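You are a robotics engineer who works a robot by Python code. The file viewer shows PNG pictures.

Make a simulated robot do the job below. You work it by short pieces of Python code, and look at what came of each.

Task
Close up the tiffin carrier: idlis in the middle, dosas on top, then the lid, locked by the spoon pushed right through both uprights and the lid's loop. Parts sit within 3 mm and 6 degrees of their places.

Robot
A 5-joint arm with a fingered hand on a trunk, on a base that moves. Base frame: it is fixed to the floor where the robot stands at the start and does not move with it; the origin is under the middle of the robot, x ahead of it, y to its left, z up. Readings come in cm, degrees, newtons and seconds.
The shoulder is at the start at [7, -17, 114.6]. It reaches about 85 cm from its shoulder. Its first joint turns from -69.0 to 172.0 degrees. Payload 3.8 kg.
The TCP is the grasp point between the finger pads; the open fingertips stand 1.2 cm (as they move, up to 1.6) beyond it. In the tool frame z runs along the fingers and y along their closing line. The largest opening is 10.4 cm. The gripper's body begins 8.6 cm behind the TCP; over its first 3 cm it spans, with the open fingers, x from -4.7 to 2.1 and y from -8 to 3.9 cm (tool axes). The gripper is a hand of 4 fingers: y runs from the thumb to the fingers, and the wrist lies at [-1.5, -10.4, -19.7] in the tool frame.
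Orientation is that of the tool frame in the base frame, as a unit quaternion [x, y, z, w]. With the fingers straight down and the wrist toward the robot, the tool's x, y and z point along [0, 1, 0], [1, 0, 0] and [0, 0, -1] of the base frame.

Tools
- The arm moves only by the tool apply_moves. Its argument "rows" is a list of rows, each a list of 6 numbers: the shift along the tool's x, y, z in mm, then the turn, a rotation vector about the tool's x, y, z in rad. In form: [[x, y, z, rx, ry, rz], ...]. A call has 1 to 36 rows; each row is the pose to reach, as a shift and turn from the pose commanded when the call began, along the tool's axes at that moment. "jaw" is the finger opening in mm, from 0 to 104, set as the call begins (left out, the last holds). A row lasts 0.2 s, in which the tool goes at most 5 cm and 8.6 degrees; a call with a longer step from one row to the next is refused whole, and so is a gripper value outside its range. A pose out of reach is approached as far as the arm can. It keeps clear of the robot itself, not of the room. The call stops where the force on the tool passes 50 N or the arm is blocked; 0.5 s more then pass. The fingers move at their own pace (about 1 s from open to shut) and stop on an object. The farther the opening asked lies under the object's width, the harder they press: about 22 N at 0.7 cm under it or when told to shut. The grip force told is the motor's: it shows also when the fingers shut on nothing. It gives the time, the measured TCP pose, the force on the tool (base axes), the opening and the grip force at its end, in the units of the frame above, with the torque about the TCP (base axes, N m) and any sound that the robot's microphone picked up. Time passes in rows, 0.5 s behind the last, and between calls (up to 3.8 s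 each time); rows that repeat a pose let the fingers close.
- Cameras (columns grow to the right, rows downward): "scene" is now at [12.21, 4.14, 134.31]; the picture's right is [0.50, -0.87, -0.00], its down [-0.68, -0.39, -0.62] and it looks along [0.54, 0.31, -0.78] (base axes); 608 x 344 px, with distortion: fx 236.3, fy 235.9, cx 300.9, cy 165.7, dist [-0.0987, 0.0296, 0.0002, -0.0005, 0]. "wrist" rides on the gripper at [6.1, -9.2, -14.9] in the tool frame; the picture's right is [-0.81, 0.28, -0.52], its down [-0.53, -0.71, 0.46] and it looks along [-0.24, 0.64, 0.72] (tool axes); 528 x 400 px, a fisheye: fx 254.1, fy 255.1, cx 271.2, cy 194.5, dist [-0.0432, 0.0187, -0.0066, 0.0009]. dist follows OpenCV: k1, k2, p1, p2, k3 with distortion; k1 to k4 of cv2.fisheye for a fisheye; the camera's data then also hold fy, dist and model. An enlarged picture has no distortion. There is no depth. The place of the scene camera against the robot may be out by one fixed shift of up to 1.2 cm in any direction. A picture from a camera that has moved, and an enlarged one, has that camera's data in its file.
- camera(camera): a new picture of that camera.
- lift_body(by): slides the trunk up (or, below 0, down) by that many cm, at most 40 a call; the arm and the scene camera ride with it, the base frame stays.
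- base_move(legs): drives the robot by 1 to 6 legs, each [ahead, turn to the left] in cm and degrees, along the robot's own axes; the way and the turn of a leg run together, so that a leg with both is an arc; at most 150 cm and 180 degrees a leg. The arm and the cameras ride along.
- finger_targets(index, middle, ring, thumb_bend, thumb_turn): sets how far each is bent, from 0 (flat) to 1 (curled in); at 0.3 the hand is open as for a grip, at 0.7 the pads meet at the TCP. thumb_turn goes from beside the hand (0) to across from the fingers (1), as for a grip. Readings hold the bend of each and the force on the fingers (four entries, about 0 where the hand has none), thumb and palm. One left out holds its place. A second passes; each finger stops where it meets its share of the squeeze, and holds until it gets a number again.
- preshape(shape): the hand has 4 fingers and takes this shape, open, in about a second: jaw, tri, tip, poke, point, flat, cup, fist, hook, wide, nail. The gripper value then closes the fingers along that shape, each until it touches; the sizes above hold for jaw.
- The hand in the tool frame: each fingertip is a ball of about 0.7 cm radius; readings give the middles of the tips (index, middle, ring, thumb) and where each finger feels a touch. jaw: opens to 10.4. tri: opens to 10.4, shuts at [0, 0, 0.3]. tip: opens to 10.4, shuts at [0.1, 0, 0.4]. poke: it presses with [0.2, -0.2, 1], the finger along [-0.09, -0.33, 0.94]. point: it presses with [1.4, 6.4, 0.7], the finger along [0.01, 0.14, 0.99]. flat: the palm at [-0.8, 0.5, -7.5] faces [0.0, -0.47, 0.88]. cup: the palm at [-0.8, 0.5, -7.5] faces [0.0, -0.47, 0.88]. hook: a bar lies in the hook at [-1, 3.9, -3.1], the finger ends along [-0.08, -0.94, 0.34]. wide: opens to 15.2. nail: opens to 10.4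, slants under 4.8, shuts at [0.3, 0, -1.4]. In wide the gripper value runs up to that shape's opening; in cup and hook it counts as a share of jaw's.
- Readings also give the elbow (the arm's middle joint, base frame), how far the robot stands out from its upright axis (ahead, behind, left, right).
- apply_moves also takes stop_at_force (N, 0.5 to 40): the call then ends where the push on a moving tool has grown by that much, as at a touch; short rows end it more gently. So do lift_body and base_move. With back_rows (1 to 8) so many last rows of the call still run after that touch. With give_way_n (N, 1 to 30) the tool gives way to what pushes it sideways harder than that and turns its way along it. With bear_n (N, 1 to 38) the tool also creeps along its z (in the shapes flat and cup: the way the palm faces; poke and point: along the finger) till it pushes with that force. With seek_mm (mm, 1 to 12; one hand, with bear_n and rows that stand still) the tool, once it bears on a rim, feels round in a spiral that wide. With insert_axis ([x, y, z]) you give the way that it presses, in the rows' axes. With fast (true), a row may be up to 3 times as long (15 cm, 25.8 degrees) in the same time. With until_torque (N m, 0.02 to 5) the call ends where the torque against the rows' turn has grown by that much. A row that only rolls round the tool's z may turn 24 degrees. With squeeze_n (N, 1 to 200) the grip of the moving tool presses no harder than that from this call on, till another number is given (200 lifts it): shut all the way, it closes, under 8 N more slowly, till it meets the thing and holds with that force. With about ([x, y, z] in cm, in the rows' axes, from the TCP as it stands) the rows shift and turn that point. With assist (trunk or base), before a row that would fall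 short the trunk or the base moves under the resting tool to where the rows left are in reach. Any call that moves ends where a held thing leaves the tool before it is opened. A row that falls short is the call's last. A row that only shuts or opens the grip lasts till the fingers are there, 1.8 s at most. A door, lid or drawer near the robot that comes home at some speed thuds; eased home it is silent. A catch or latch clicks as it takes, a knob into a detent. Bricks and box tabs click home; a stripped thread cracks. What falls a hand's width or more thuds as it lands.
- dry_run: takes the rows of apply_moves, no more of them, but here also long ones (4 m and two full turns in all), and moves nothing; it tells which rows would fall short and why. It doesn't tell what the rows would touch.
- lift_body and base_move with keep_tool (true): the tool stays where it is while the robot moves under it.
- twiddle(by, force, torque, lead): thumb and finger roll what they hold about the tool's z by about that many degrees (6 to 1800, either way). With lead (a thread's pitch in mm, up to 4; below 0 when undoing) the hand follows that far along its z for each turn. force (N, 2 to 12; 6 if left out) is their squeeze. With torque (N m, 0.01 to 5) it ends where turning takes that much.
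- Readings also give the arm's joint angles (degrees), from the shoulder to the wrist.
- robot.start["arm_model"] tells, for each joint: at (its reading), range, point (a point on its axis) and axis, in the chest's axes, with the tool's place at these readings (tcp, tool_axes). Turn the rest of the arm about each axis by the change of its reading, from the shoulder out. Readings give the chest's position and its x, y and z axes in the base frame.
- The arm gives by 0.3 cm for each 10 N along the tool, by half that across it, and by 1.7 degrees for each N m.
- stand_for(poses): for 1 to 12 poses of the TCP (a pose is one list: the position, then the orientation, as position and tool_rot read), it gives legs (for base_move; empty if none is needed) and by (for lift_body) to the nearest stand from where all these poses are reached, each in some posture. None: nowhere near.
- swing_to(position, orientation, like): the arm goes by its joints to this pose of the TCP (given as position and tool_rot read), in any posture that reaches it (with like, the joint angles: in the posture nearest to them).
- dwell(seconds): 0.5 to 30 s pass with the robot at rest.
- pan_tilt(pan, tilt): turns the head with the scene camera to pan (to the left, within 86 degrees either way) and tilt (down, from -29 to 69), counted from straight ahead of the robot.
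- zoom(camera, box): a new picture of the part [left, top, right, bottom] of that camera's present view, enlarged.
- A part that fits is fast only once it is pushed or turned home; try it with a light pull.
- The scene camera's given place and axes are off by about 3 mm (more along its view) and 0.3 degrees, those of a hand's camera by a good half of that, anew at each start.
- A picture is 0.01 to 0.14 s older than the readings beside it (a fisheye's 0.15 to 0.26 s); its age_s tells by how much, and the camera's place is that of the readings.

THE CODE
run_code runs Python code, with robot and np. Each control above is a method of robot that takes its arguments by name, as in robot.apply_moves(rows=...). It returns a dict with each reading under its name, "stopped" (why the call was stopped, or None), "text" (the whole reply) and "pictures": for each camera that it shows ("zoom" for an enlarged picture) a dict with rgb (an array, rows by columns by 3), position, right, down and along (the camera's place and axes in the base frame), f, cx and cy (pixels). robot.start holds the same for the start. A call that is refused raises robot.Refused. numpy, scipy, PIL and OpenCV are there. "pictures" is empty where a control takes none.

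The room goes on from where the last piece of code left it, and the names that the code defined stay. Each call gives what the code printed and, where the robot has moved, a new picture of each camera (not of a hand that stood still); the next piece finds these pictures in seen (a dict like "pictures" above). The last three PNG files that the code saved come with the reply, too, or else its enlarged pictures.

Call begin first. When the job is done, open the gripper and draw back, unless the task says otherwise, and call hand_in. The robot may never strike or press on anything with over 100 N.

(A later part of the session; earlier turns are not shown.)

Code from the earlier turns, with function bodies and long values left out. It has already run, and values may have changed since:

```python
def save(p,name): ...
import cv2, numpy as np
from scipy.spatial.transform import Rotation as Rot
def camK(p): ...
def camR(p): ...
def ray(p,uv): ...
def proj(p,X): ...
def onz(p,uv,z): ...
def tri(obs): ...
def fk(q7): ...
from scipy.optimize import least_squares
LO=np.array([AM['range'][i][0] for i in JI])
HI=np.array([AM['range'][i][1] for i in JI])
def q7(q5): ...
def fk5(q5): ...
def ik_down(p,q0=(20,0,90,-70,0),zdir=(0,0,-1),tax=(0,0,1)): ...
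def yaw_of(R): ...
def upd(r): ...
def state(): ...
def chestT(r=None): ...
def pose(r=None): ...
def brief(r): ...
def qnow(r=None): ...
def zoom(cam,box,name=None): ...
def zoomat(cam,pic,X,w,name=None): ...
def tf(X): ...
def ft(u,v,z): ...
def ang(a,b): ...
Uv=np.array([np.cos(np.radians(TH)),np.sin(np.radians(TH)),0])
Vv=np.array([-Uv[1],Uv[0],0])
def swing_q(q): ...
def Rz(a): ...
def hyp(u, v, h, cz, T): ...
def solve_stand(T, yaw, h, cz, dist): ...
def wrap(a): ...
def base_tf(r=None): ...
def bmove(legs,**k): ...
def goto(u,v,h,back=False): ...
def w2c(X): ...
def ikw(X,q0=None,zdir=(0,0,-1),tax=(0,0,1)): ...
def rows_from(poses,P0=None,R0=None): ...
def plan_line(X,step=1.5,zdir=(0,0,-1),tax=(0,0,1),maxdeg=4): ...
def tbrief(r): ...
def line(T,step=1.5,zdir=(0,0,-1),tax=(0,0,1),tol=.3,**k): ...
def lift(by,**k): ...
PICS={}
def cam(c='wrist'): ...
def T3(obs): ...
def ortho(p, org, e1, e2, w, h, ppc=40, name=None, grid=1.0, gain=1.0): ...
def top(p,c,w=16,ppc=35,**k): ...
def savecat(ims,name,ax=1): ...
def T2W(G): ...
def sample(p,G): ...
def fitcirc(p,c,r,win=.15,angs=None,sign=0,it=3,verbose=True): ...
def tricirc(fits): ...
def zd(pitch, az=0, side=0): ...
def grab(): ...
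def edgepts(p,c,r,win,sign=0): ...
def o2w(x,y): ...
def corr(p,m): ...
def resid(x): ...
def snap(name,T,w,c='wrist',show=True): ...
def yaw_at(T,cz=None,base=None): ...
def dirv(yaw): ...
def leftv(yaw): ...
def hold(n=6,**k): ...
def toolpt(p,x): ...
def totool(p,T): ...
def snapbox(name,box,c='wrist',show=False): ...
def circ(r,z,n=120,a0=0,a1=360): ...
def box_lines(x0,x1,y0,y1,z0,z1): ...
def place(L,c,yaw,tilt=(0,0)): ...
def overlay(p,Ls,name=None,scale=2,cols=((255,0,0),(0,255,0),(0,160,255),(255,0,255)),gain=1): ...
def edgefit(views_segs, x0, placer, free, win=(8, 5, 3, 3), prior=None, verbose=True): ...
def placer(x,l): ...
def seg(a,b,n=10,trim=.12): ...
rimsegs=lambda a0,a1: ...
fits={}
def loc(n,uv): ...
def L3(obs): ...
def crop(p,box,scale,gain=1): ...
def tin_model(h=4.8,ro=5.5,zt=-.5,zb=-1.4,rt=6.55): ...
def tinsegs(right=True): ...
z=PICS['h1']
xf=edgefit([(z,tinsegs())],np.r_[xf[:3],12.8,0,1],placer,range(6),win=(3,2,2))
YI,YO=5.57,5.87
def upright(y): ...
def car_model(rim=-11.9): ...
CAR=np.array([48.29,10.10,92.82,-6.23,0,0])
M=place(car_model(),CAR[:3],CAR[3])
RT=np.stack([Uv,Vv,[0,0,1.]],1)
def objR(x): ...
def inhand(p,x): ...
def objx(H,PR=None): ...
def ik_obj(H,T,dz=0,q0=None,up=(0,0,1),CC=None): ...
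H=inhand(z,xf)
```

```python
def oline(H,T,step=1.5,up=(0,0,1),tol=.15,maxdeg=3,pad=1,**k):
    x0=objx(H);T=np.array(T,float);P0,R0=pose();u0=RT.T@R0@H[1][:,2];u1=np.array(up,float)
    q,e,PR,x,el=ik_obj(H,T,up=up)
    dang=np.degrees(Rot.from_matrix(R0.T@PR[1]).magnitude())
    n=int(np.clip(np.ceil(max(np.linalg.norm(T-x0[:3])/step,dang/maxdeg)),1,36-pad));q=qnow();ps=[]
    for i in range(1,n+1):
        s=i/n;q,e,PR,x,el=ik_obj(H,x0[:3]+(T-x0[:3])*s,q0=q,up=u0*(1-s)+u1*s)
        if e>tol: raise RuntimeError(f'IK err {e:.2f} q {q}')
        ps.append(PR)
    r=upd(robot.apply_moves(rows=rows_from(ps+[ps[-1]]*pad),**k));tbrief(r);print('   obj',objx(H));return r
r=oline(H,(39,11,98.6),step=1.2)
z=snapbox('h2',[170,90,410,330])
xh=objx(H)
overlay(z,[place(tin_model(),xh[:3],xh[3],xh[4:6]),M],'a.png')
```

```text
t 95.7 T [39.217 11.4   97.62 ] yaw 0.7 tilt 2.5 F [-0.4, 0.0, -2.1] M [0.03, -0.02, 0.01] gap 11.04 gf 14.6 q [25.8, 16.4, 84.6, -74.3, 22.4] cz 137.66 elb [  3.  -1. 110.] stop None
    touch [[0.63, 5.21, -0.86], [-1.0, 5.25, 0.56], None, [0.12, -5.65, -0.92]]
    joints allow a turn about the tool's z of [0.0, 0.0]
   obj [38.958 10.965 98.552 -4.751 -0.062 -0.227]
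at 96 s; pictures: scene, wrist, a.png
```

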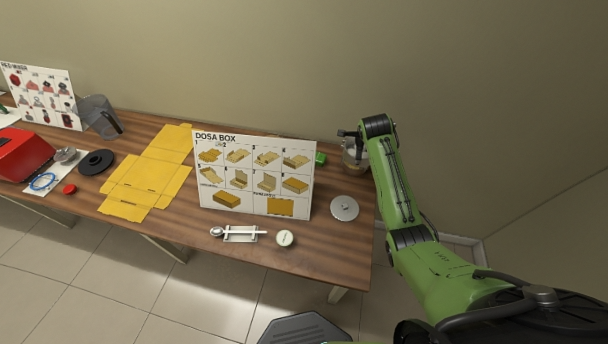

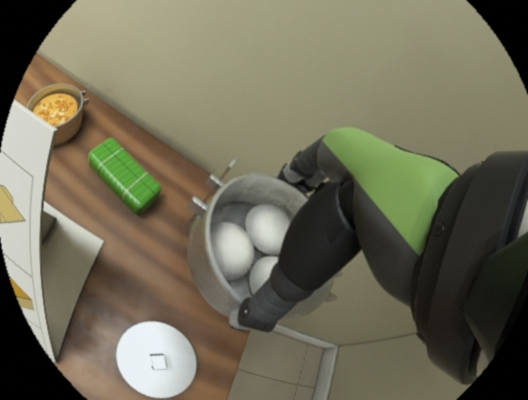

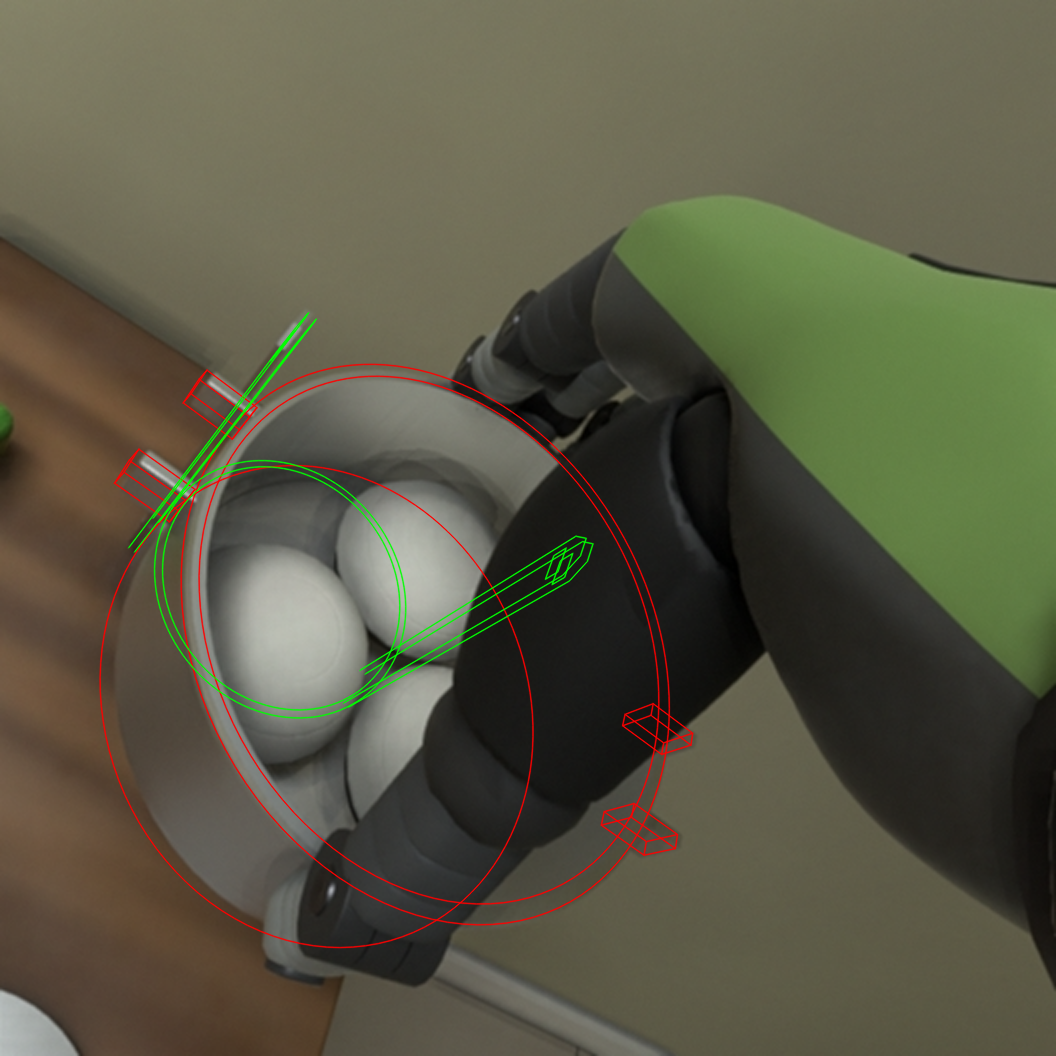

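```python
dz_=snap('dosa1',(48,45,80),80)
def refit(name='h',show=False):
    global H
    z=snapbox(name,[180,150,360,330]);xh=objx(H)
    xf=edgefit([(z,tinsegs())],xh,placer,range(6),win=(4,3,2,2))
    H=inhand(z,xf);print('  in hand',H[0]);return z,xf
z,xf=refit()
r=oline(H,(48.29,10.2,98.6),step=1.0)
z,xf=refit()
overlay(z,[place(tin_model(h=4.5),xf[:3],xf[3],xf[4:6]),M],'a.png')
snap('s1',(48.3,10.1,92),70,c='scene')
```

```text
fit [38.982 10.833 98.478 -6.112 -0.754 -0.657] mad 0.34 n 144
  in hand [-0.575 -0.205 -0.86 ]
t 98.5 T [48.704 10.629 97.59 ] yaw -1.5 tilt 1.9 F [0.1, -0.9, -3.0] M [0.01, 0.02, -0.01] gap 10.63 gf 14.9 q [44.5, 16.8, 51.3, -59.9, 19.1] cz 137.66 elb [ 10.   3. 117.] stop None
    touch [[0.63, 5.23, -0.92], [-1.06, 5.19, 0.47], None, [0.17, -5.72, -1.07]]
    joints allow a turn about the tool's z of [0.0, 0.0]
   obj [48.456 10.061 98.443 -8.312 -0.138 -0.005]
fit [48.255 10.185 98.669 -7.312  1.89   0.406] mad 0.25 n 145
  in hand [-0.457 -0.402 -1.092]
at 98 s; pictures: scene, wrist, dosa1.png, a.png, s1.png
```

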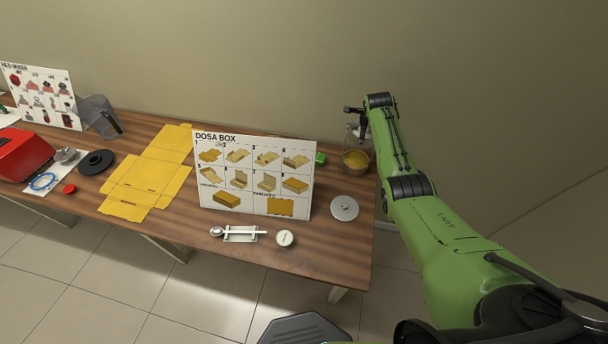

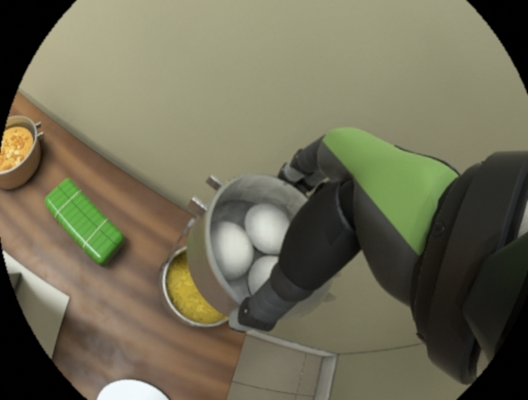

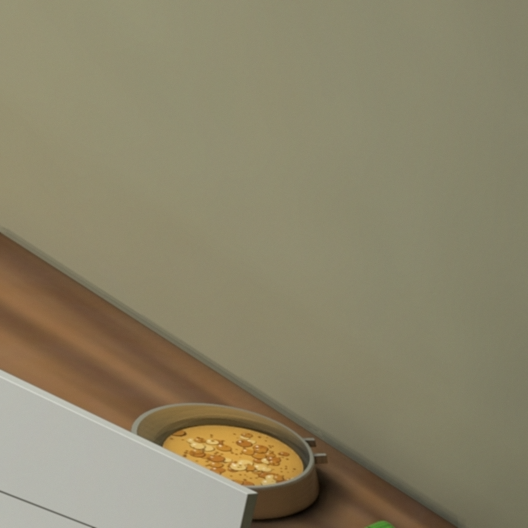

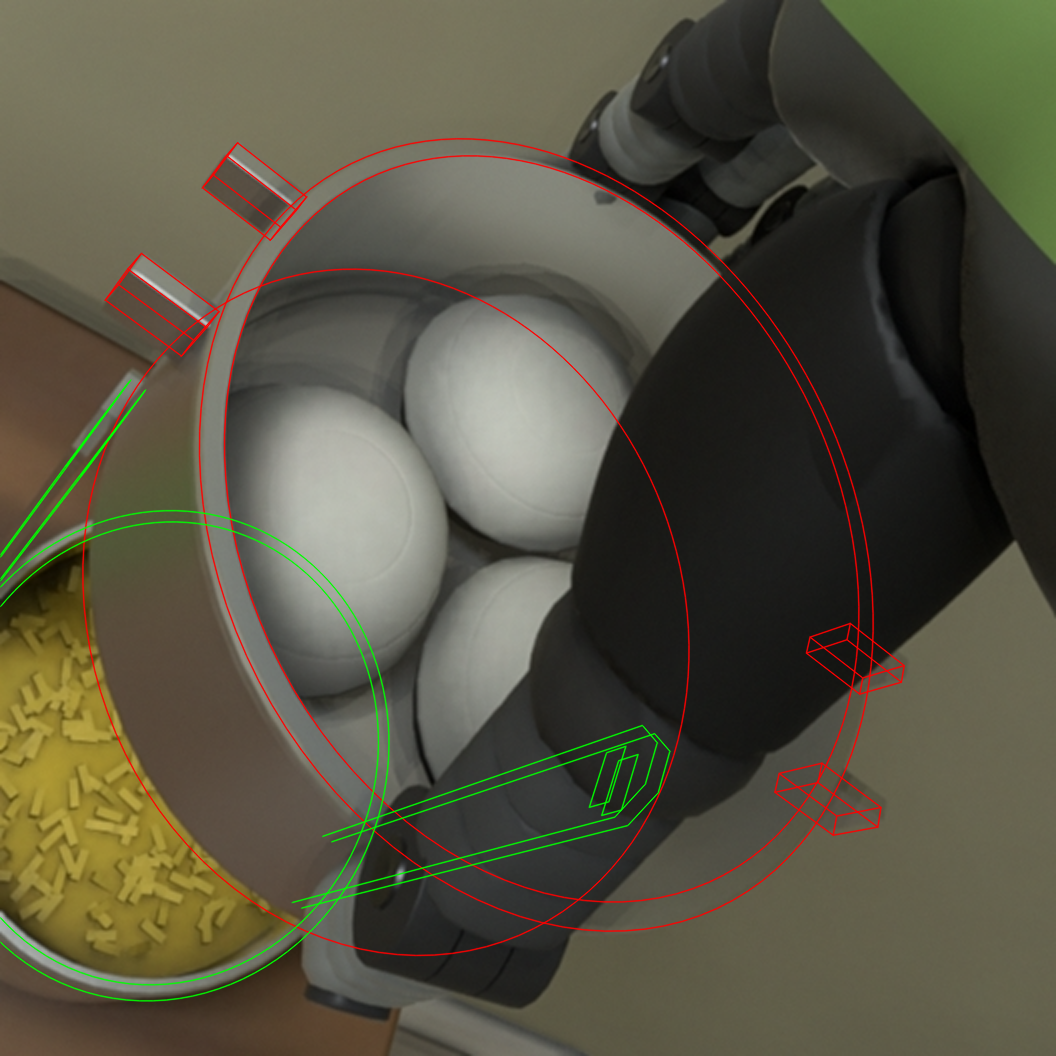

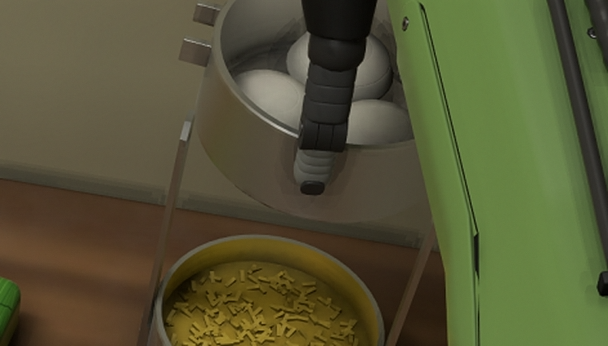

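```python
z2=snapbox('c2',[150,190,270,340])
csegs=[circ(5.5,-11.8,30,95,200),circ(5.2,-11.8,30,95,200)]
xc=edgefit([(z2,csegs)],np.r_[CAR[0]+.2,CAR[1]+.15,CAR[2:]],placer,range(2),win=(5,3,2))
z3=snapbox('c3',[180,190,230,240])
savecat([overlay(z2,[place(car_model(-11.8),xc[:3],xc[3])],scale=1),overlay(z3,[],scale=1,gain=1.6)],'a.png')
print(state()['finger forces'],state()['fingertips'],state()['bend'])
```

```text
fit [48.406 10.164 92.82  -6.23   0.     0.   ] mad 0.37 n 60
[11.3, 4.4, 0.0, 0.0, 15.3, 0.0] [[0.6, 5.65, 0.36], [-1.12, 5.72, 0.49], [-2.81, 5.52, 0.01], [0.03, -6.32, -0.11]] [0.33, 0.32, 0.33, 0.38, 0.97]
at 98 s; pictures: a.png
```

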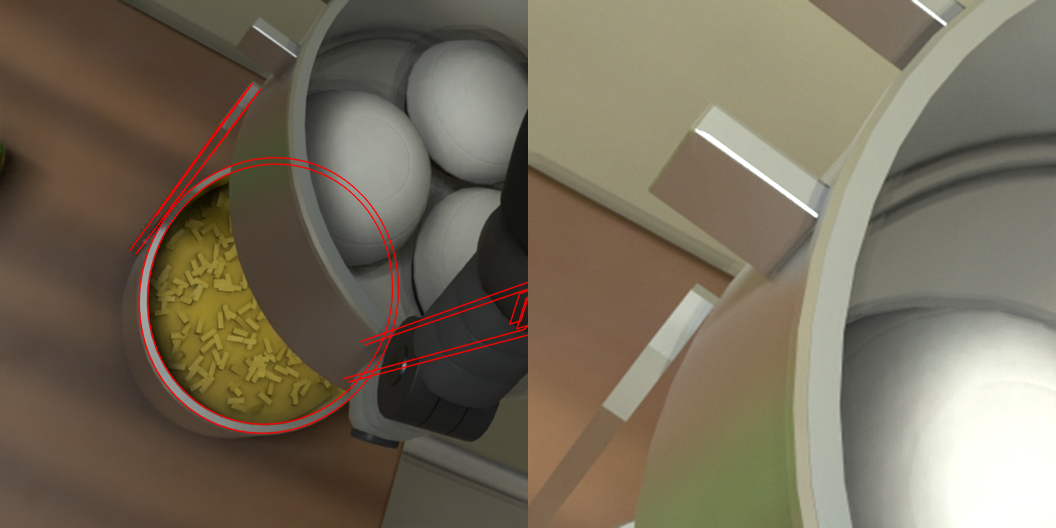

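```python
CAR=np.array([48.38,10.14,92.82,-6.23,0,0]);M=place(car_model(-11.8),CAR[:3],CAR[3])
r=lift(-2.5,stop_at_force=3);print(objx(H),r['finger forces'])
z3=snapbox('c3',[175,160,245,230])
zs=snap('s1',(48.3,10.1,92),70,c='scene')
savecat([overlay(z3,[],scale=1,gain=1.4)],'a.png')
```

```text
t 100.8 T [48.751 10.765 95.29 ] yaw -1.2 tilt 1.9 F [0.1, 0.0, -1.9] M [-0.01, -0.02, -0.01] gap 10.62 gf 15.3 q [44.5, 16.8, 50.8, -59.3, 19.0] cz 135.46 elb [ 10.   3. 114.] stop None
    touch [[0.59, 5.15, -0.91], [-1.03, 5.19, 0.53], None, [0.13, -5.61, -1.02]]
[48.304 10.319 96.369 -7.058  1.885  0.406] [11.0, 4.4, 0.0, 0.0, 15.5, 0.0]
at 101 s; pictures: scene, wrist, s1.png, a.png
```

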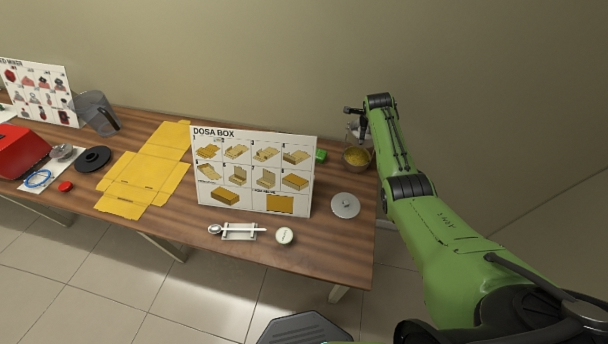

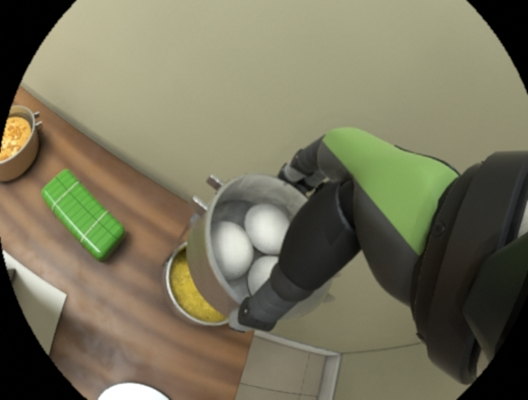

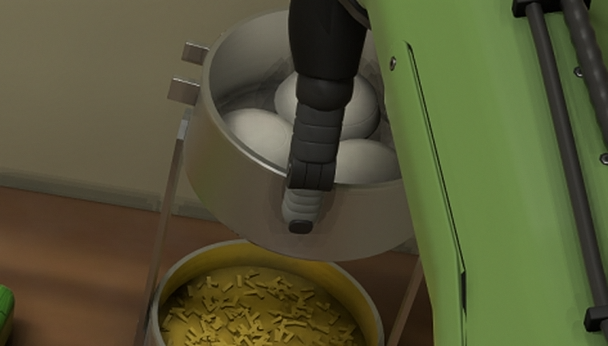

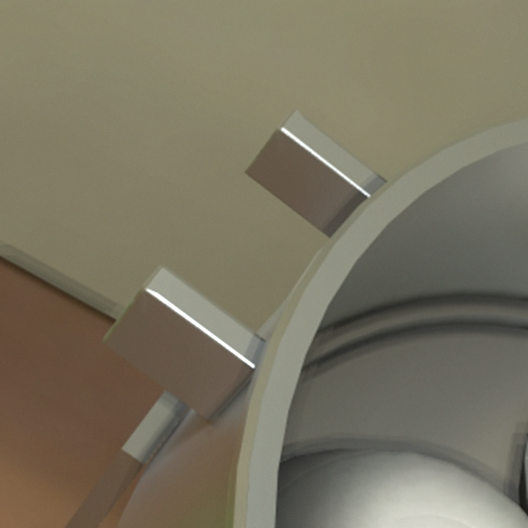

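```python
r=lift(-3.8,stop_at_force=3);print(objx(H),r['finger forces'])
z3=snapbox('c3',[175,160,245,230])
zs=snap('s1',(48.3,10.1,90),70,c='scene')
z,xf=refit()
overlay(z,[place(tin_model(h=4.5),xf[:3],xf[3],xf[4:6]),M],'a.png')
```

```text
t 103.5 T [48.804 10.843 91.98 ] yaw -1.2 tilt 1.7 F [0.5, 0.9, -2.5] M [0.02, -0.01, 0.01] gap 10.62 gf 14.8 q [44.7, 16.8, 51.1, -59.8, 19.0] cz 131.87 elb [ 10.   3. 111.] stop the force on the tool changed by as much as was asked; the commanded pose is now the measured one
    touch [[0.58, 5.16, -0.95], [-1.06, 5.21, 0.52], None, [0.13, -5.76, -1.02]]
[48.36  10.398 93.06  -7.061  1.837  0.51 ] [11.2, 4.6, 0.0, 0.1, 14.9, 0.0]
fit [48.406 10.26  92.812 -8.112  2.525 -0.105] mad 0.44 n 145
  in hand [-0.593 -0.361 -0.842]
at 104 s; pictures: scene, wrist, s1.png, a.png
```

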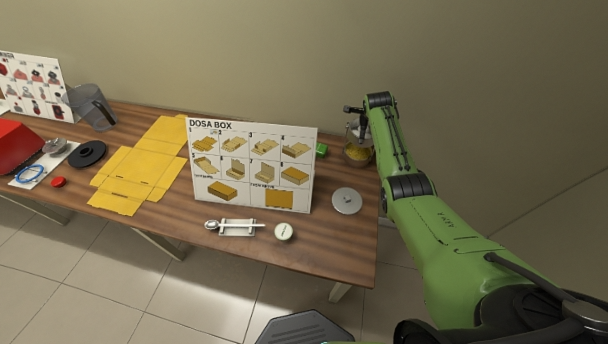

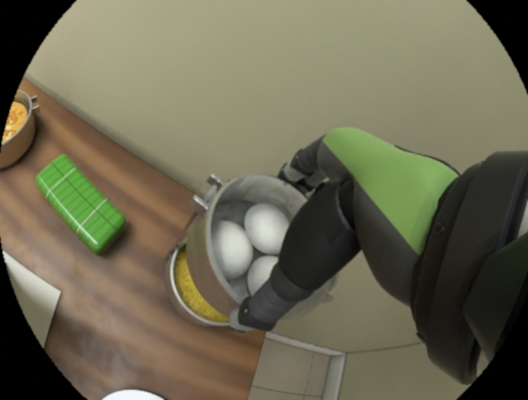

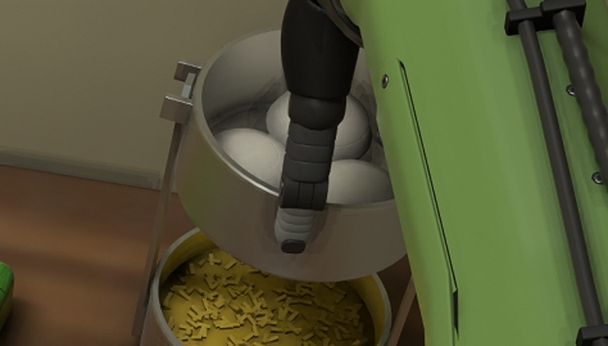

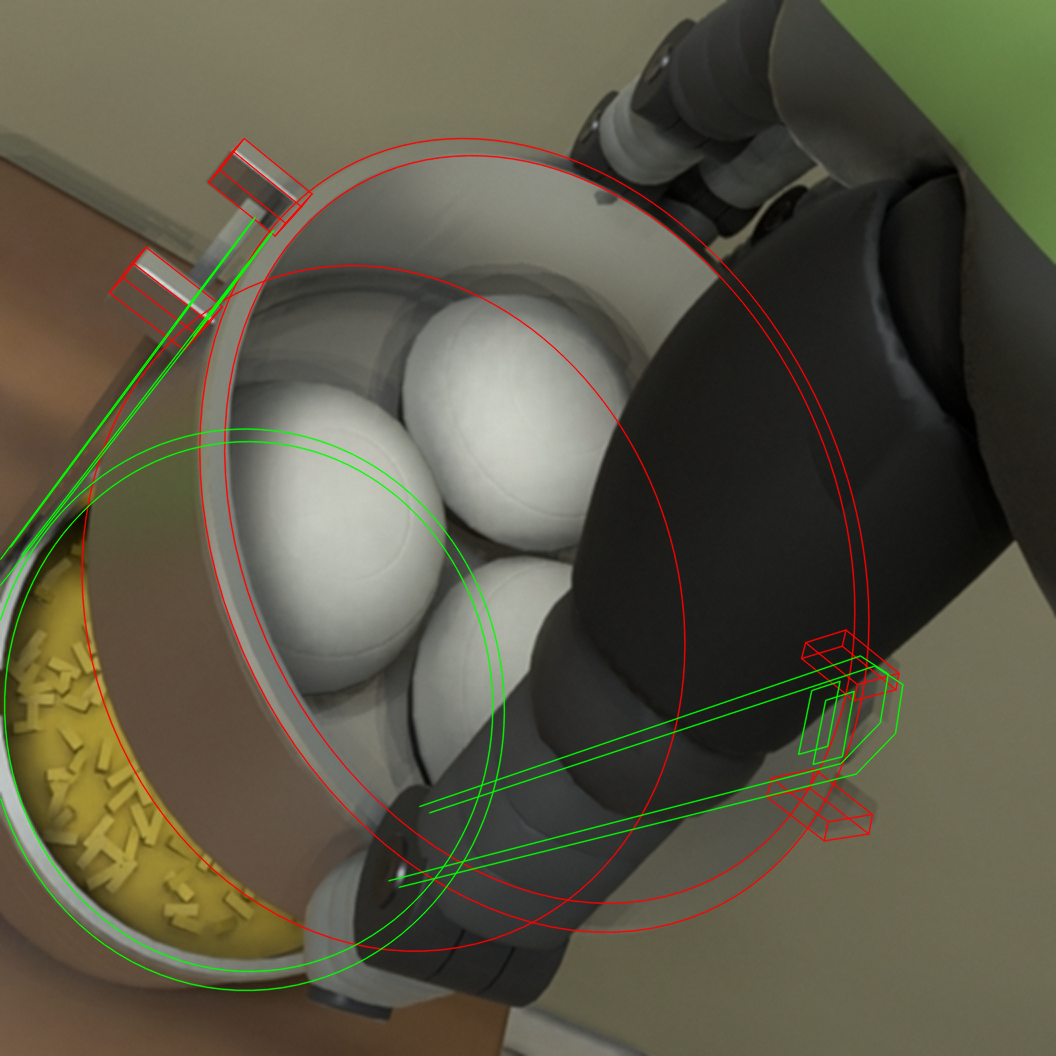

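```python
r=lift(-4.5,stop_at_force=4);print(objx(H),r['finger forces'])
r=upd(robot.dwell(seconds=.5));tbrief(r)
zs=snap('s1',(48.3,10.1,87),70,c='scene')
z,xf=refit()
overlay(z,[M],'a.png')
```

```text
t 106.8 T [48.889 10.732 87.57 ] yaw -1.1 tilt 1.9 F [1.1, -0.2, -1.7] M [0.0, 0.01, 0.01] gap 10.62 gf 15.5 q [44.7, 16.8, 50.6, -59.3, 18.9] cz 127.78 elb [ 10.   3. 107.] stop None
    touch [[0.66, 5.19, -0.86], [-0.96, 5.17, 0.48], None, [0.04, -5.71, -0.95]]
[48.49  10.147 88.401 -7.963  2.573 -0.207] [10.8, 4.4, 0.1, 0.0, 15.1, 0.0]
t 107.3 T [48.897 10.738 87.57 ] yaw -1.1 tilt 1.9 F [0.1, -0.1, -1.7] M [0.03, 0.0, 0.02] gap 10.62 gf 15.0 q [44.7, 16.8, 50.6, -59.3, 19.0] cz 127.78 elb [ 10.   3. 107.] stop None
    mean force [0.2, -0.34, -1.98]
    touch [[0.63, 5.2, -0.92], [-1.0, 5.15, 0.52], None, [0.14, -5.72, -1.02]]
fit [48.449 10.232 88.377 -7.682  3.394  0.535] mad 0.31 n 135
  in hand [-0.515 -0.413 -0.819]
at 107 s; pictures: scene, wrist, s1.png, a.png
```

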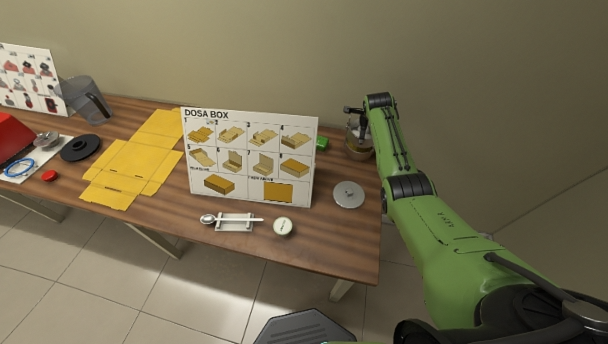

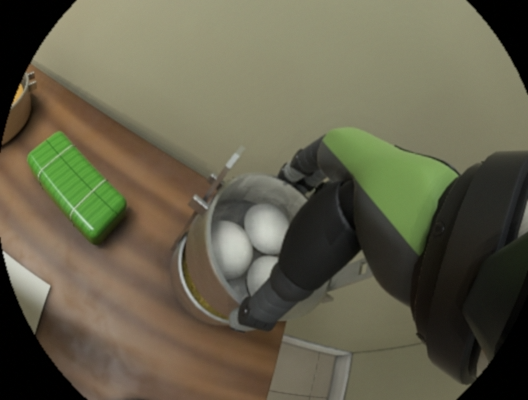

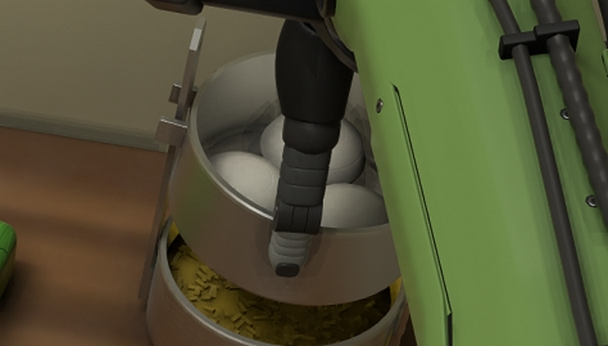

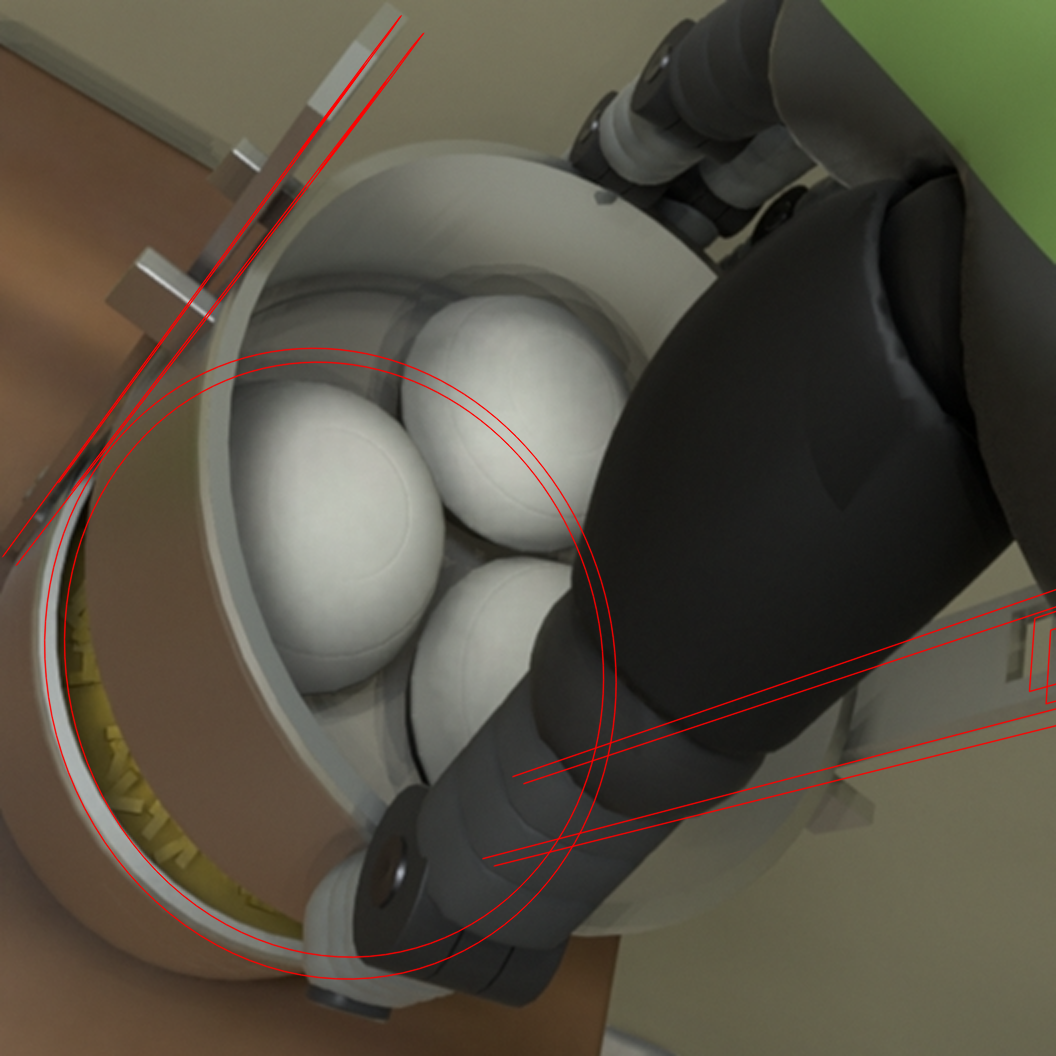

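```python
r=lift(-3.3,stop_at_force=4);print(objx(H),r['finger forces'])
r=upd(robot.dwell(seconds=.5));tbrief(r)
zs=snap('s1',(48.3,10.1,84),70,c='scene')
z,xf=refit()
overlay(z,[],'a.png')
```

```text
t 110.0 T [48.916 10.928 84.73 ] yaw -1.1 tilt 1.8 F [-0.6, 1.0, -1.2] M [-0.04, -0.03, 0.0] gap 10.69 gf 14.9 q [44.9, 16.8, 51.1, -60.1, 18.9] cz 124.36 elb [ 10.   3. 104.] stop the force on the tool changed by as much as was asked; the commanded pose is now the measured one
    touch [[0.51, 5.03, -0.87], [-1.01, 5.28, 0.49], None, [0.01, -5.7, -0.89]]
[48.468 10.424 85.538 -7.687  3.241  0.588] [10.8, 4.1, 0.1, 0.1, 14.3, 0.0]
t 110.5 T [48.922 10.92  84.74 ] yaw -1.1 tilt 1.9 F [-0.4, 1.0, -1.2] M [0.0, -0.02, 0.02] gap 10.69 gf 14.8 q [44.9, 16.8, 51.1, -60.1, 18.9] cz 124.36 elb [ 10.   3. 104.] stop None
    mean force [-0.3, 0.79, -0.9]
    touch [[0.6, 5.14, -0.88], [-1.0, 5.17, 0.57], None, [0.1, -5.71, -0.89]]
fit [48.461 10.353 85.635 -8.245  2.198  0.088] mad 0.31 n 136
  in hand [-0.577 -0.421 -0.908]
at 110 s; pictures: scene, wrist, s1.png, a.png
```

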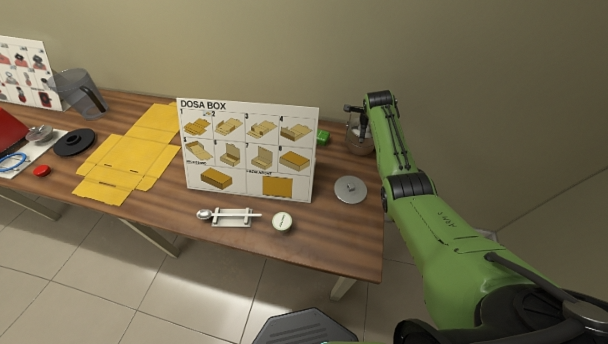

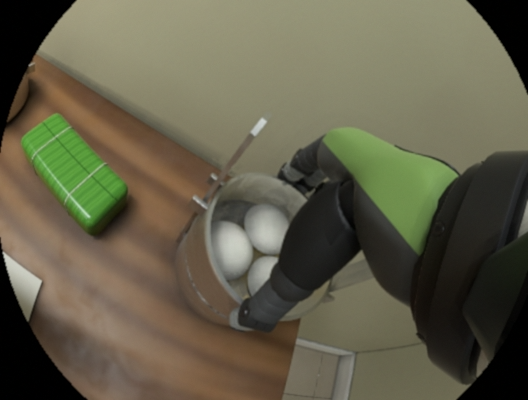

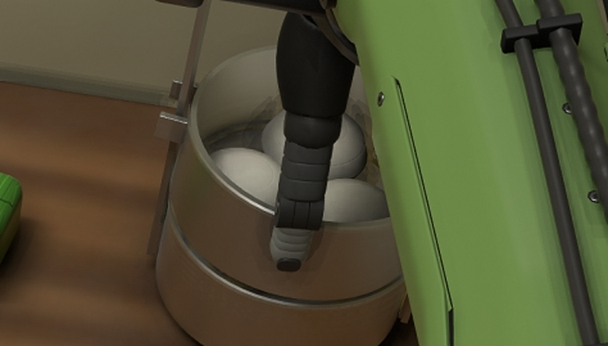

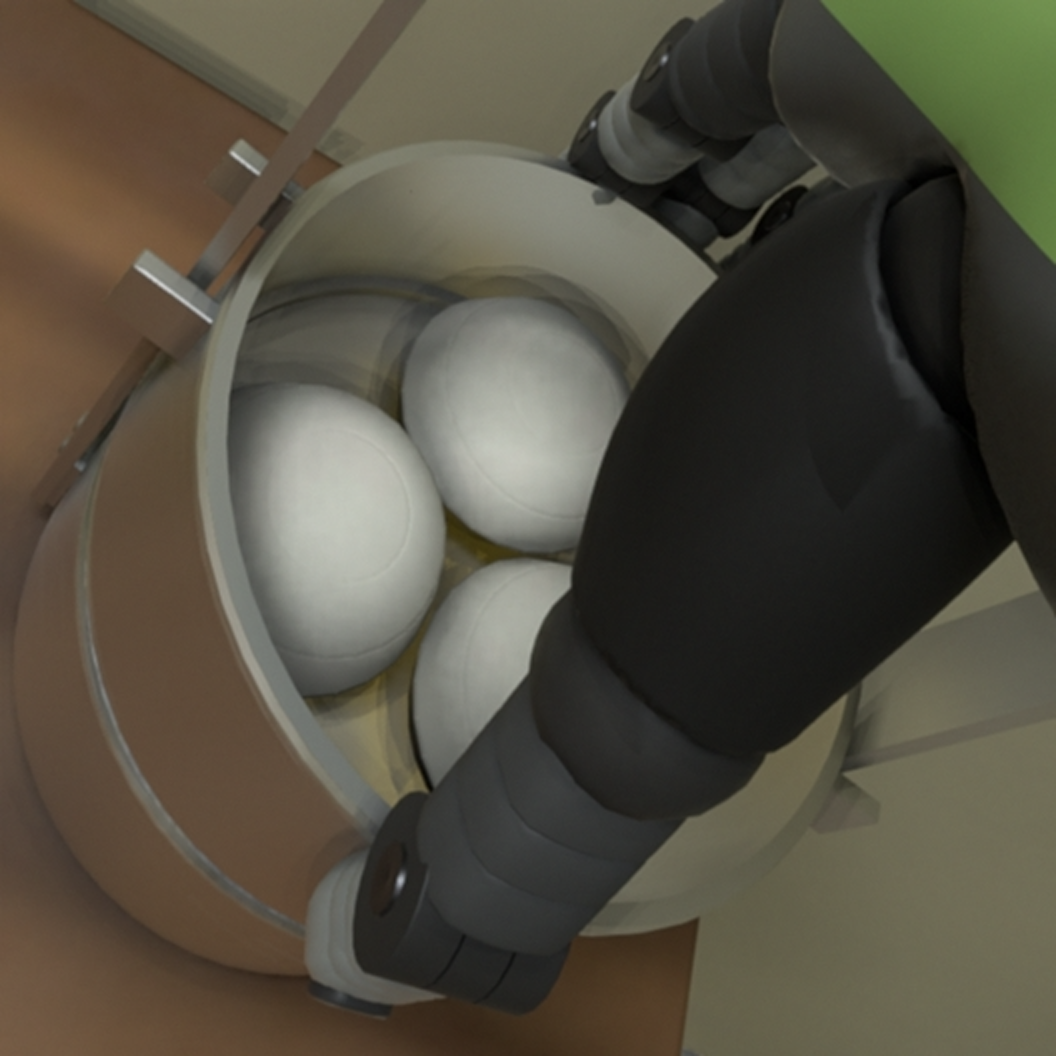

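```python
r=hold(6,jaw=130)
zs=snap('s1',(48.3,10.1,84),70,c='scene')
r=lift(13,stop_at_force=5)
z=snap('k1',(48.4,10.2,86),170)
zs=snap('s2',(48.3,10.1,84),60,c='scene')
```

```text
t 112.6 T [48.934 10.904 84.72 ] yaw -1.3 tilt 1.9 F [0.1, 0.2, -0.1] M [0.0, -0.03, -0.03] gap 12.99 gf 0.0 q [45.0, 16.8, 51.0, -59.9, 18.9] cz 124.36 elb [ 10.   3. 104.] stop None
    mean force [-0.08, 0.13, 0.08]
    joints allow a turn about the tool's z of [0.0, 0.0]
   ff [0.1, 0.0, 0.0, 0.0, 0.0, 0.1] tips [[0.61, 7.19, -0.54], [-1.14, 7.15, -0.43], [-2.76, 7.18, -0.8], [0.01, -7.31, -0.58]]
t 121.3 T [48.761 10.735 97.64 ] yaw -1.3 tilt 1.9 F [-0.2, 1.2, 1.6] M [0.0, -0.01, 0.01] gap 12.99 gf 0.0 q [44.9, 16.9, 51.2, -60.1, 18.9] cz 137.25 elb [ 10.   2. 116.] stop None
at 121 s; pictures: scene, wrist, s1.png, k1.png, s2.png
```

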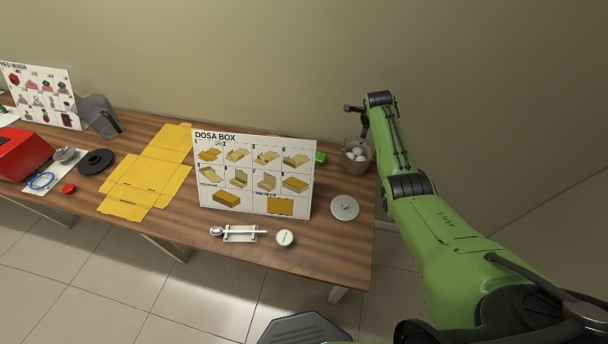

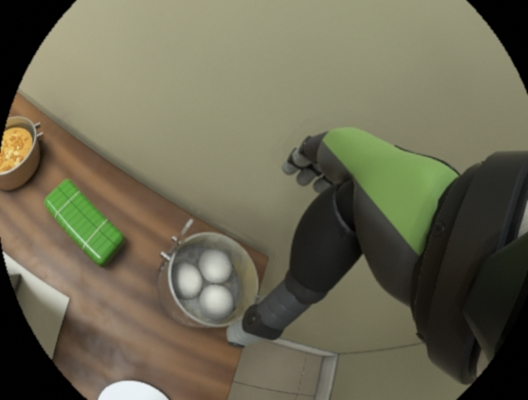

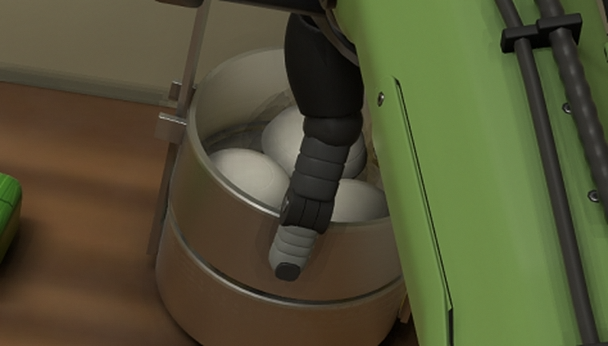

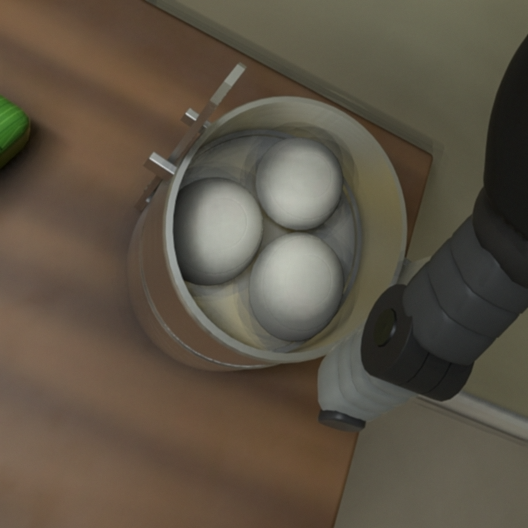

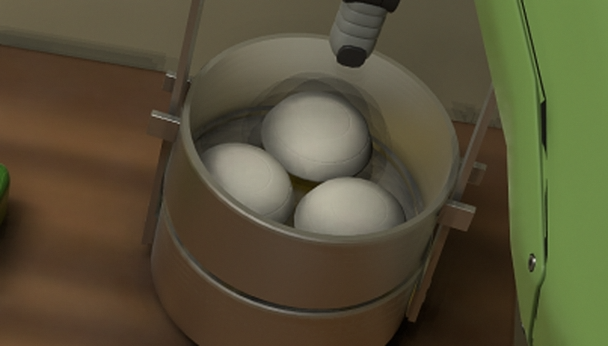

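```python
snap('dosa2',(48,45,80),70,show=False)
r=line((32,4,98),jaw=104)
snap('dosa3',(48,45,80),70,show=False)
r=line((27,4,84))
z=snap('k2',(48.4,10.2,85),130)
z=snap('k3',(43,10.2,81),60)
```

```text
t 124.4 T [32.184  3.927 97.87 ] yaw -15.4 tilt 0.5 F [-0.2, 0.5, -0.1] M [-0.02, 0.01, 0.02] gap 9.77 gf 0.0 q [12.9, 24.5, 103.8, -88.2, 41.8] cz 137.25 elb [ -2.  -8. 108.] stop None
    joints allow a turn about the tool's z of [0.0, 0.0]
t 127.5 T [26.832  4.197 84.18 ] yaw -3.4 tilt 0.3 F [0.6, 0.7, 0.0] M [-0.02, 0.0, -0.01] gap 9.77 gf 0.0 q [-0.7, 20.1, 93.6, -61.5, 35.1] cz 137.26 elb [-10.  -9. 106.] stop None
    joints allow a turn about the tool's z of [0.0, 0.0]
at 128 s; pictures: scene, wrist, k2.png, k3.png
```

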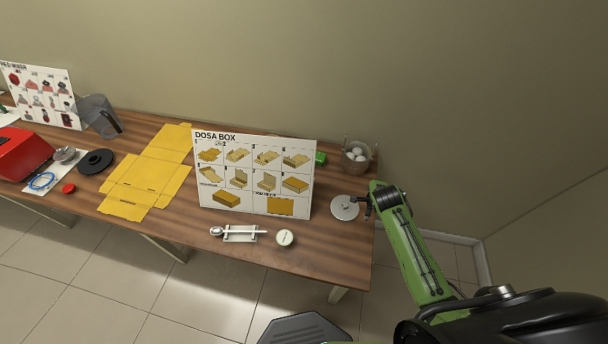

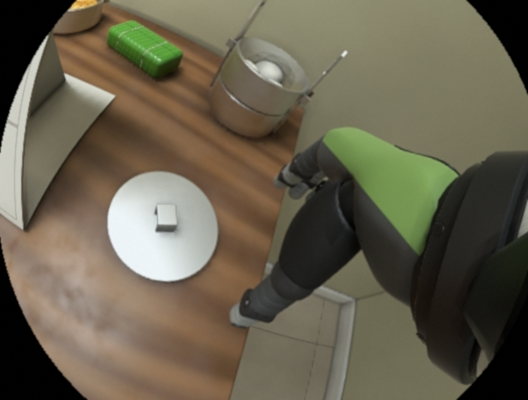

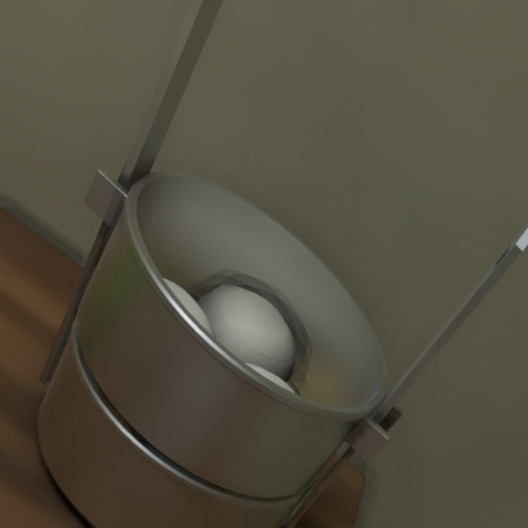

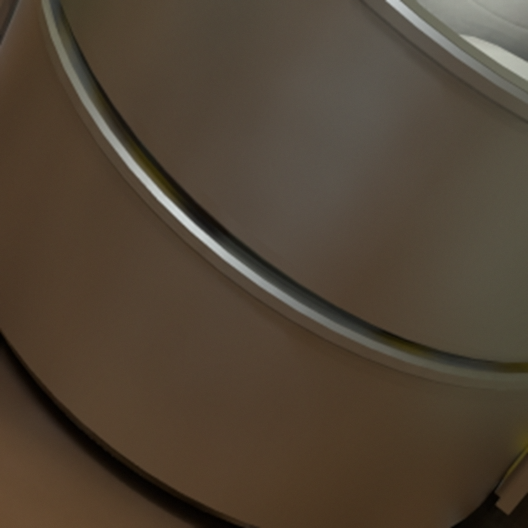

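```python
k2=PICS['k2'];k1=PICS['k1'];k3=PICS['k3']
x1=edgefit([(k1,rimsegs(-60,200))],[48.5,10.2,85.6,-7,0,0],placer,[0,1,2,4,5],win=(5,3,2))
x2=edgefit([(k2,rimsegs(0,360))],[48.5,10.2,85.6,-7,0,0],placer,[0,1,2,4,5],win=(5,3,2))
L=[circ(5.5,0),circ(5.2,0),circ(5.5,-4.5,60,90,270),circ(5.2,-4.5,60,90,270),circ(5.5,-9.2,60,90,270)]
overlay(k2,[place(L,x2[:3],x2[3],x2[4:])],'a.png',gain=1.5)
overlay(k3,[place(L,x2[:3],x2[3],x2[4:])],'b.png',gain=1.5)
```

```text
fit [48.406 10.37  86.104 -7.    -0.359  2.463] mad 0.40 n 74
fit [48.315 10.215 85.563 -7.     1.858  0.884] mad 0.37 n 76
at 128 s; pictures: a.png, b.png
```

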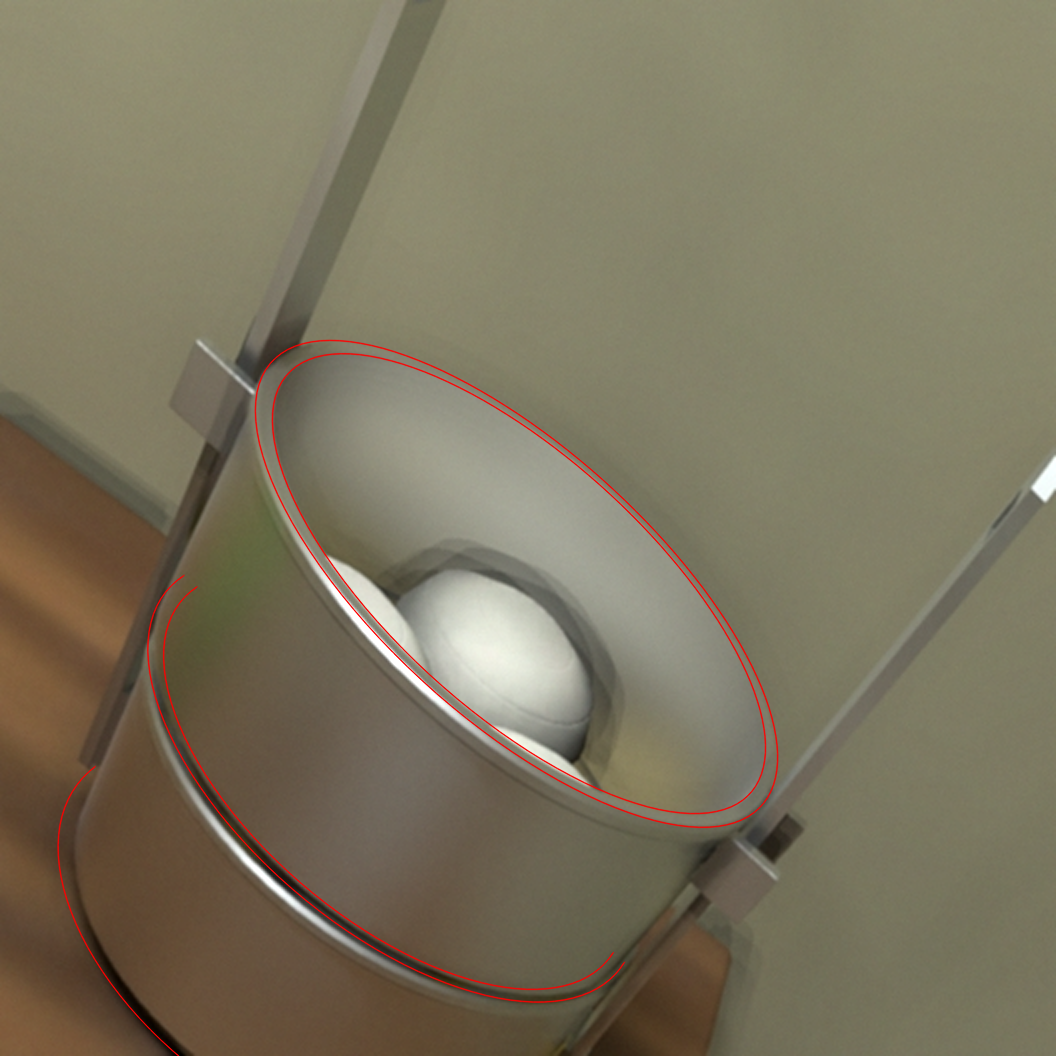

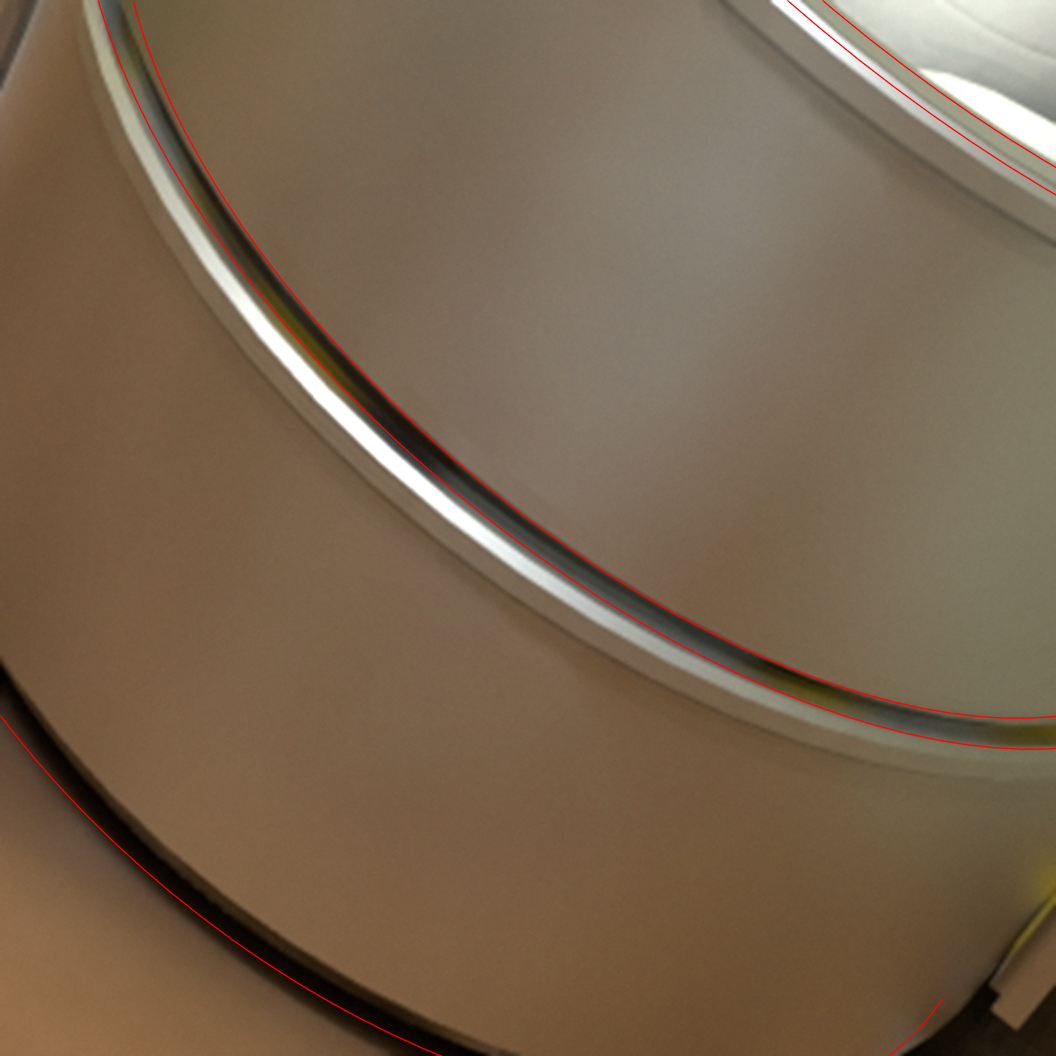

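```python
k4=snap('k4',(48.4,10.2,87),170,show=False)
s3=snap('s3',(48.3,10.1,85),60,c='scene',show=False)
f=dirv(-6.5);l=leftv(-6.5);c0=np.array([48.35,10.2,85.0])
savecat([ortho(k4,c0-1.34*f,-l,(0,0,1),16,18,55,gain=1.5)],'a.png')
savecat([ortho(s3,c0-1.34*f,-l,(0,0,1),16,18,55,gain=1.7)],'b.png')
```

```text
at 131 s; pictures: a.png, b.png
```

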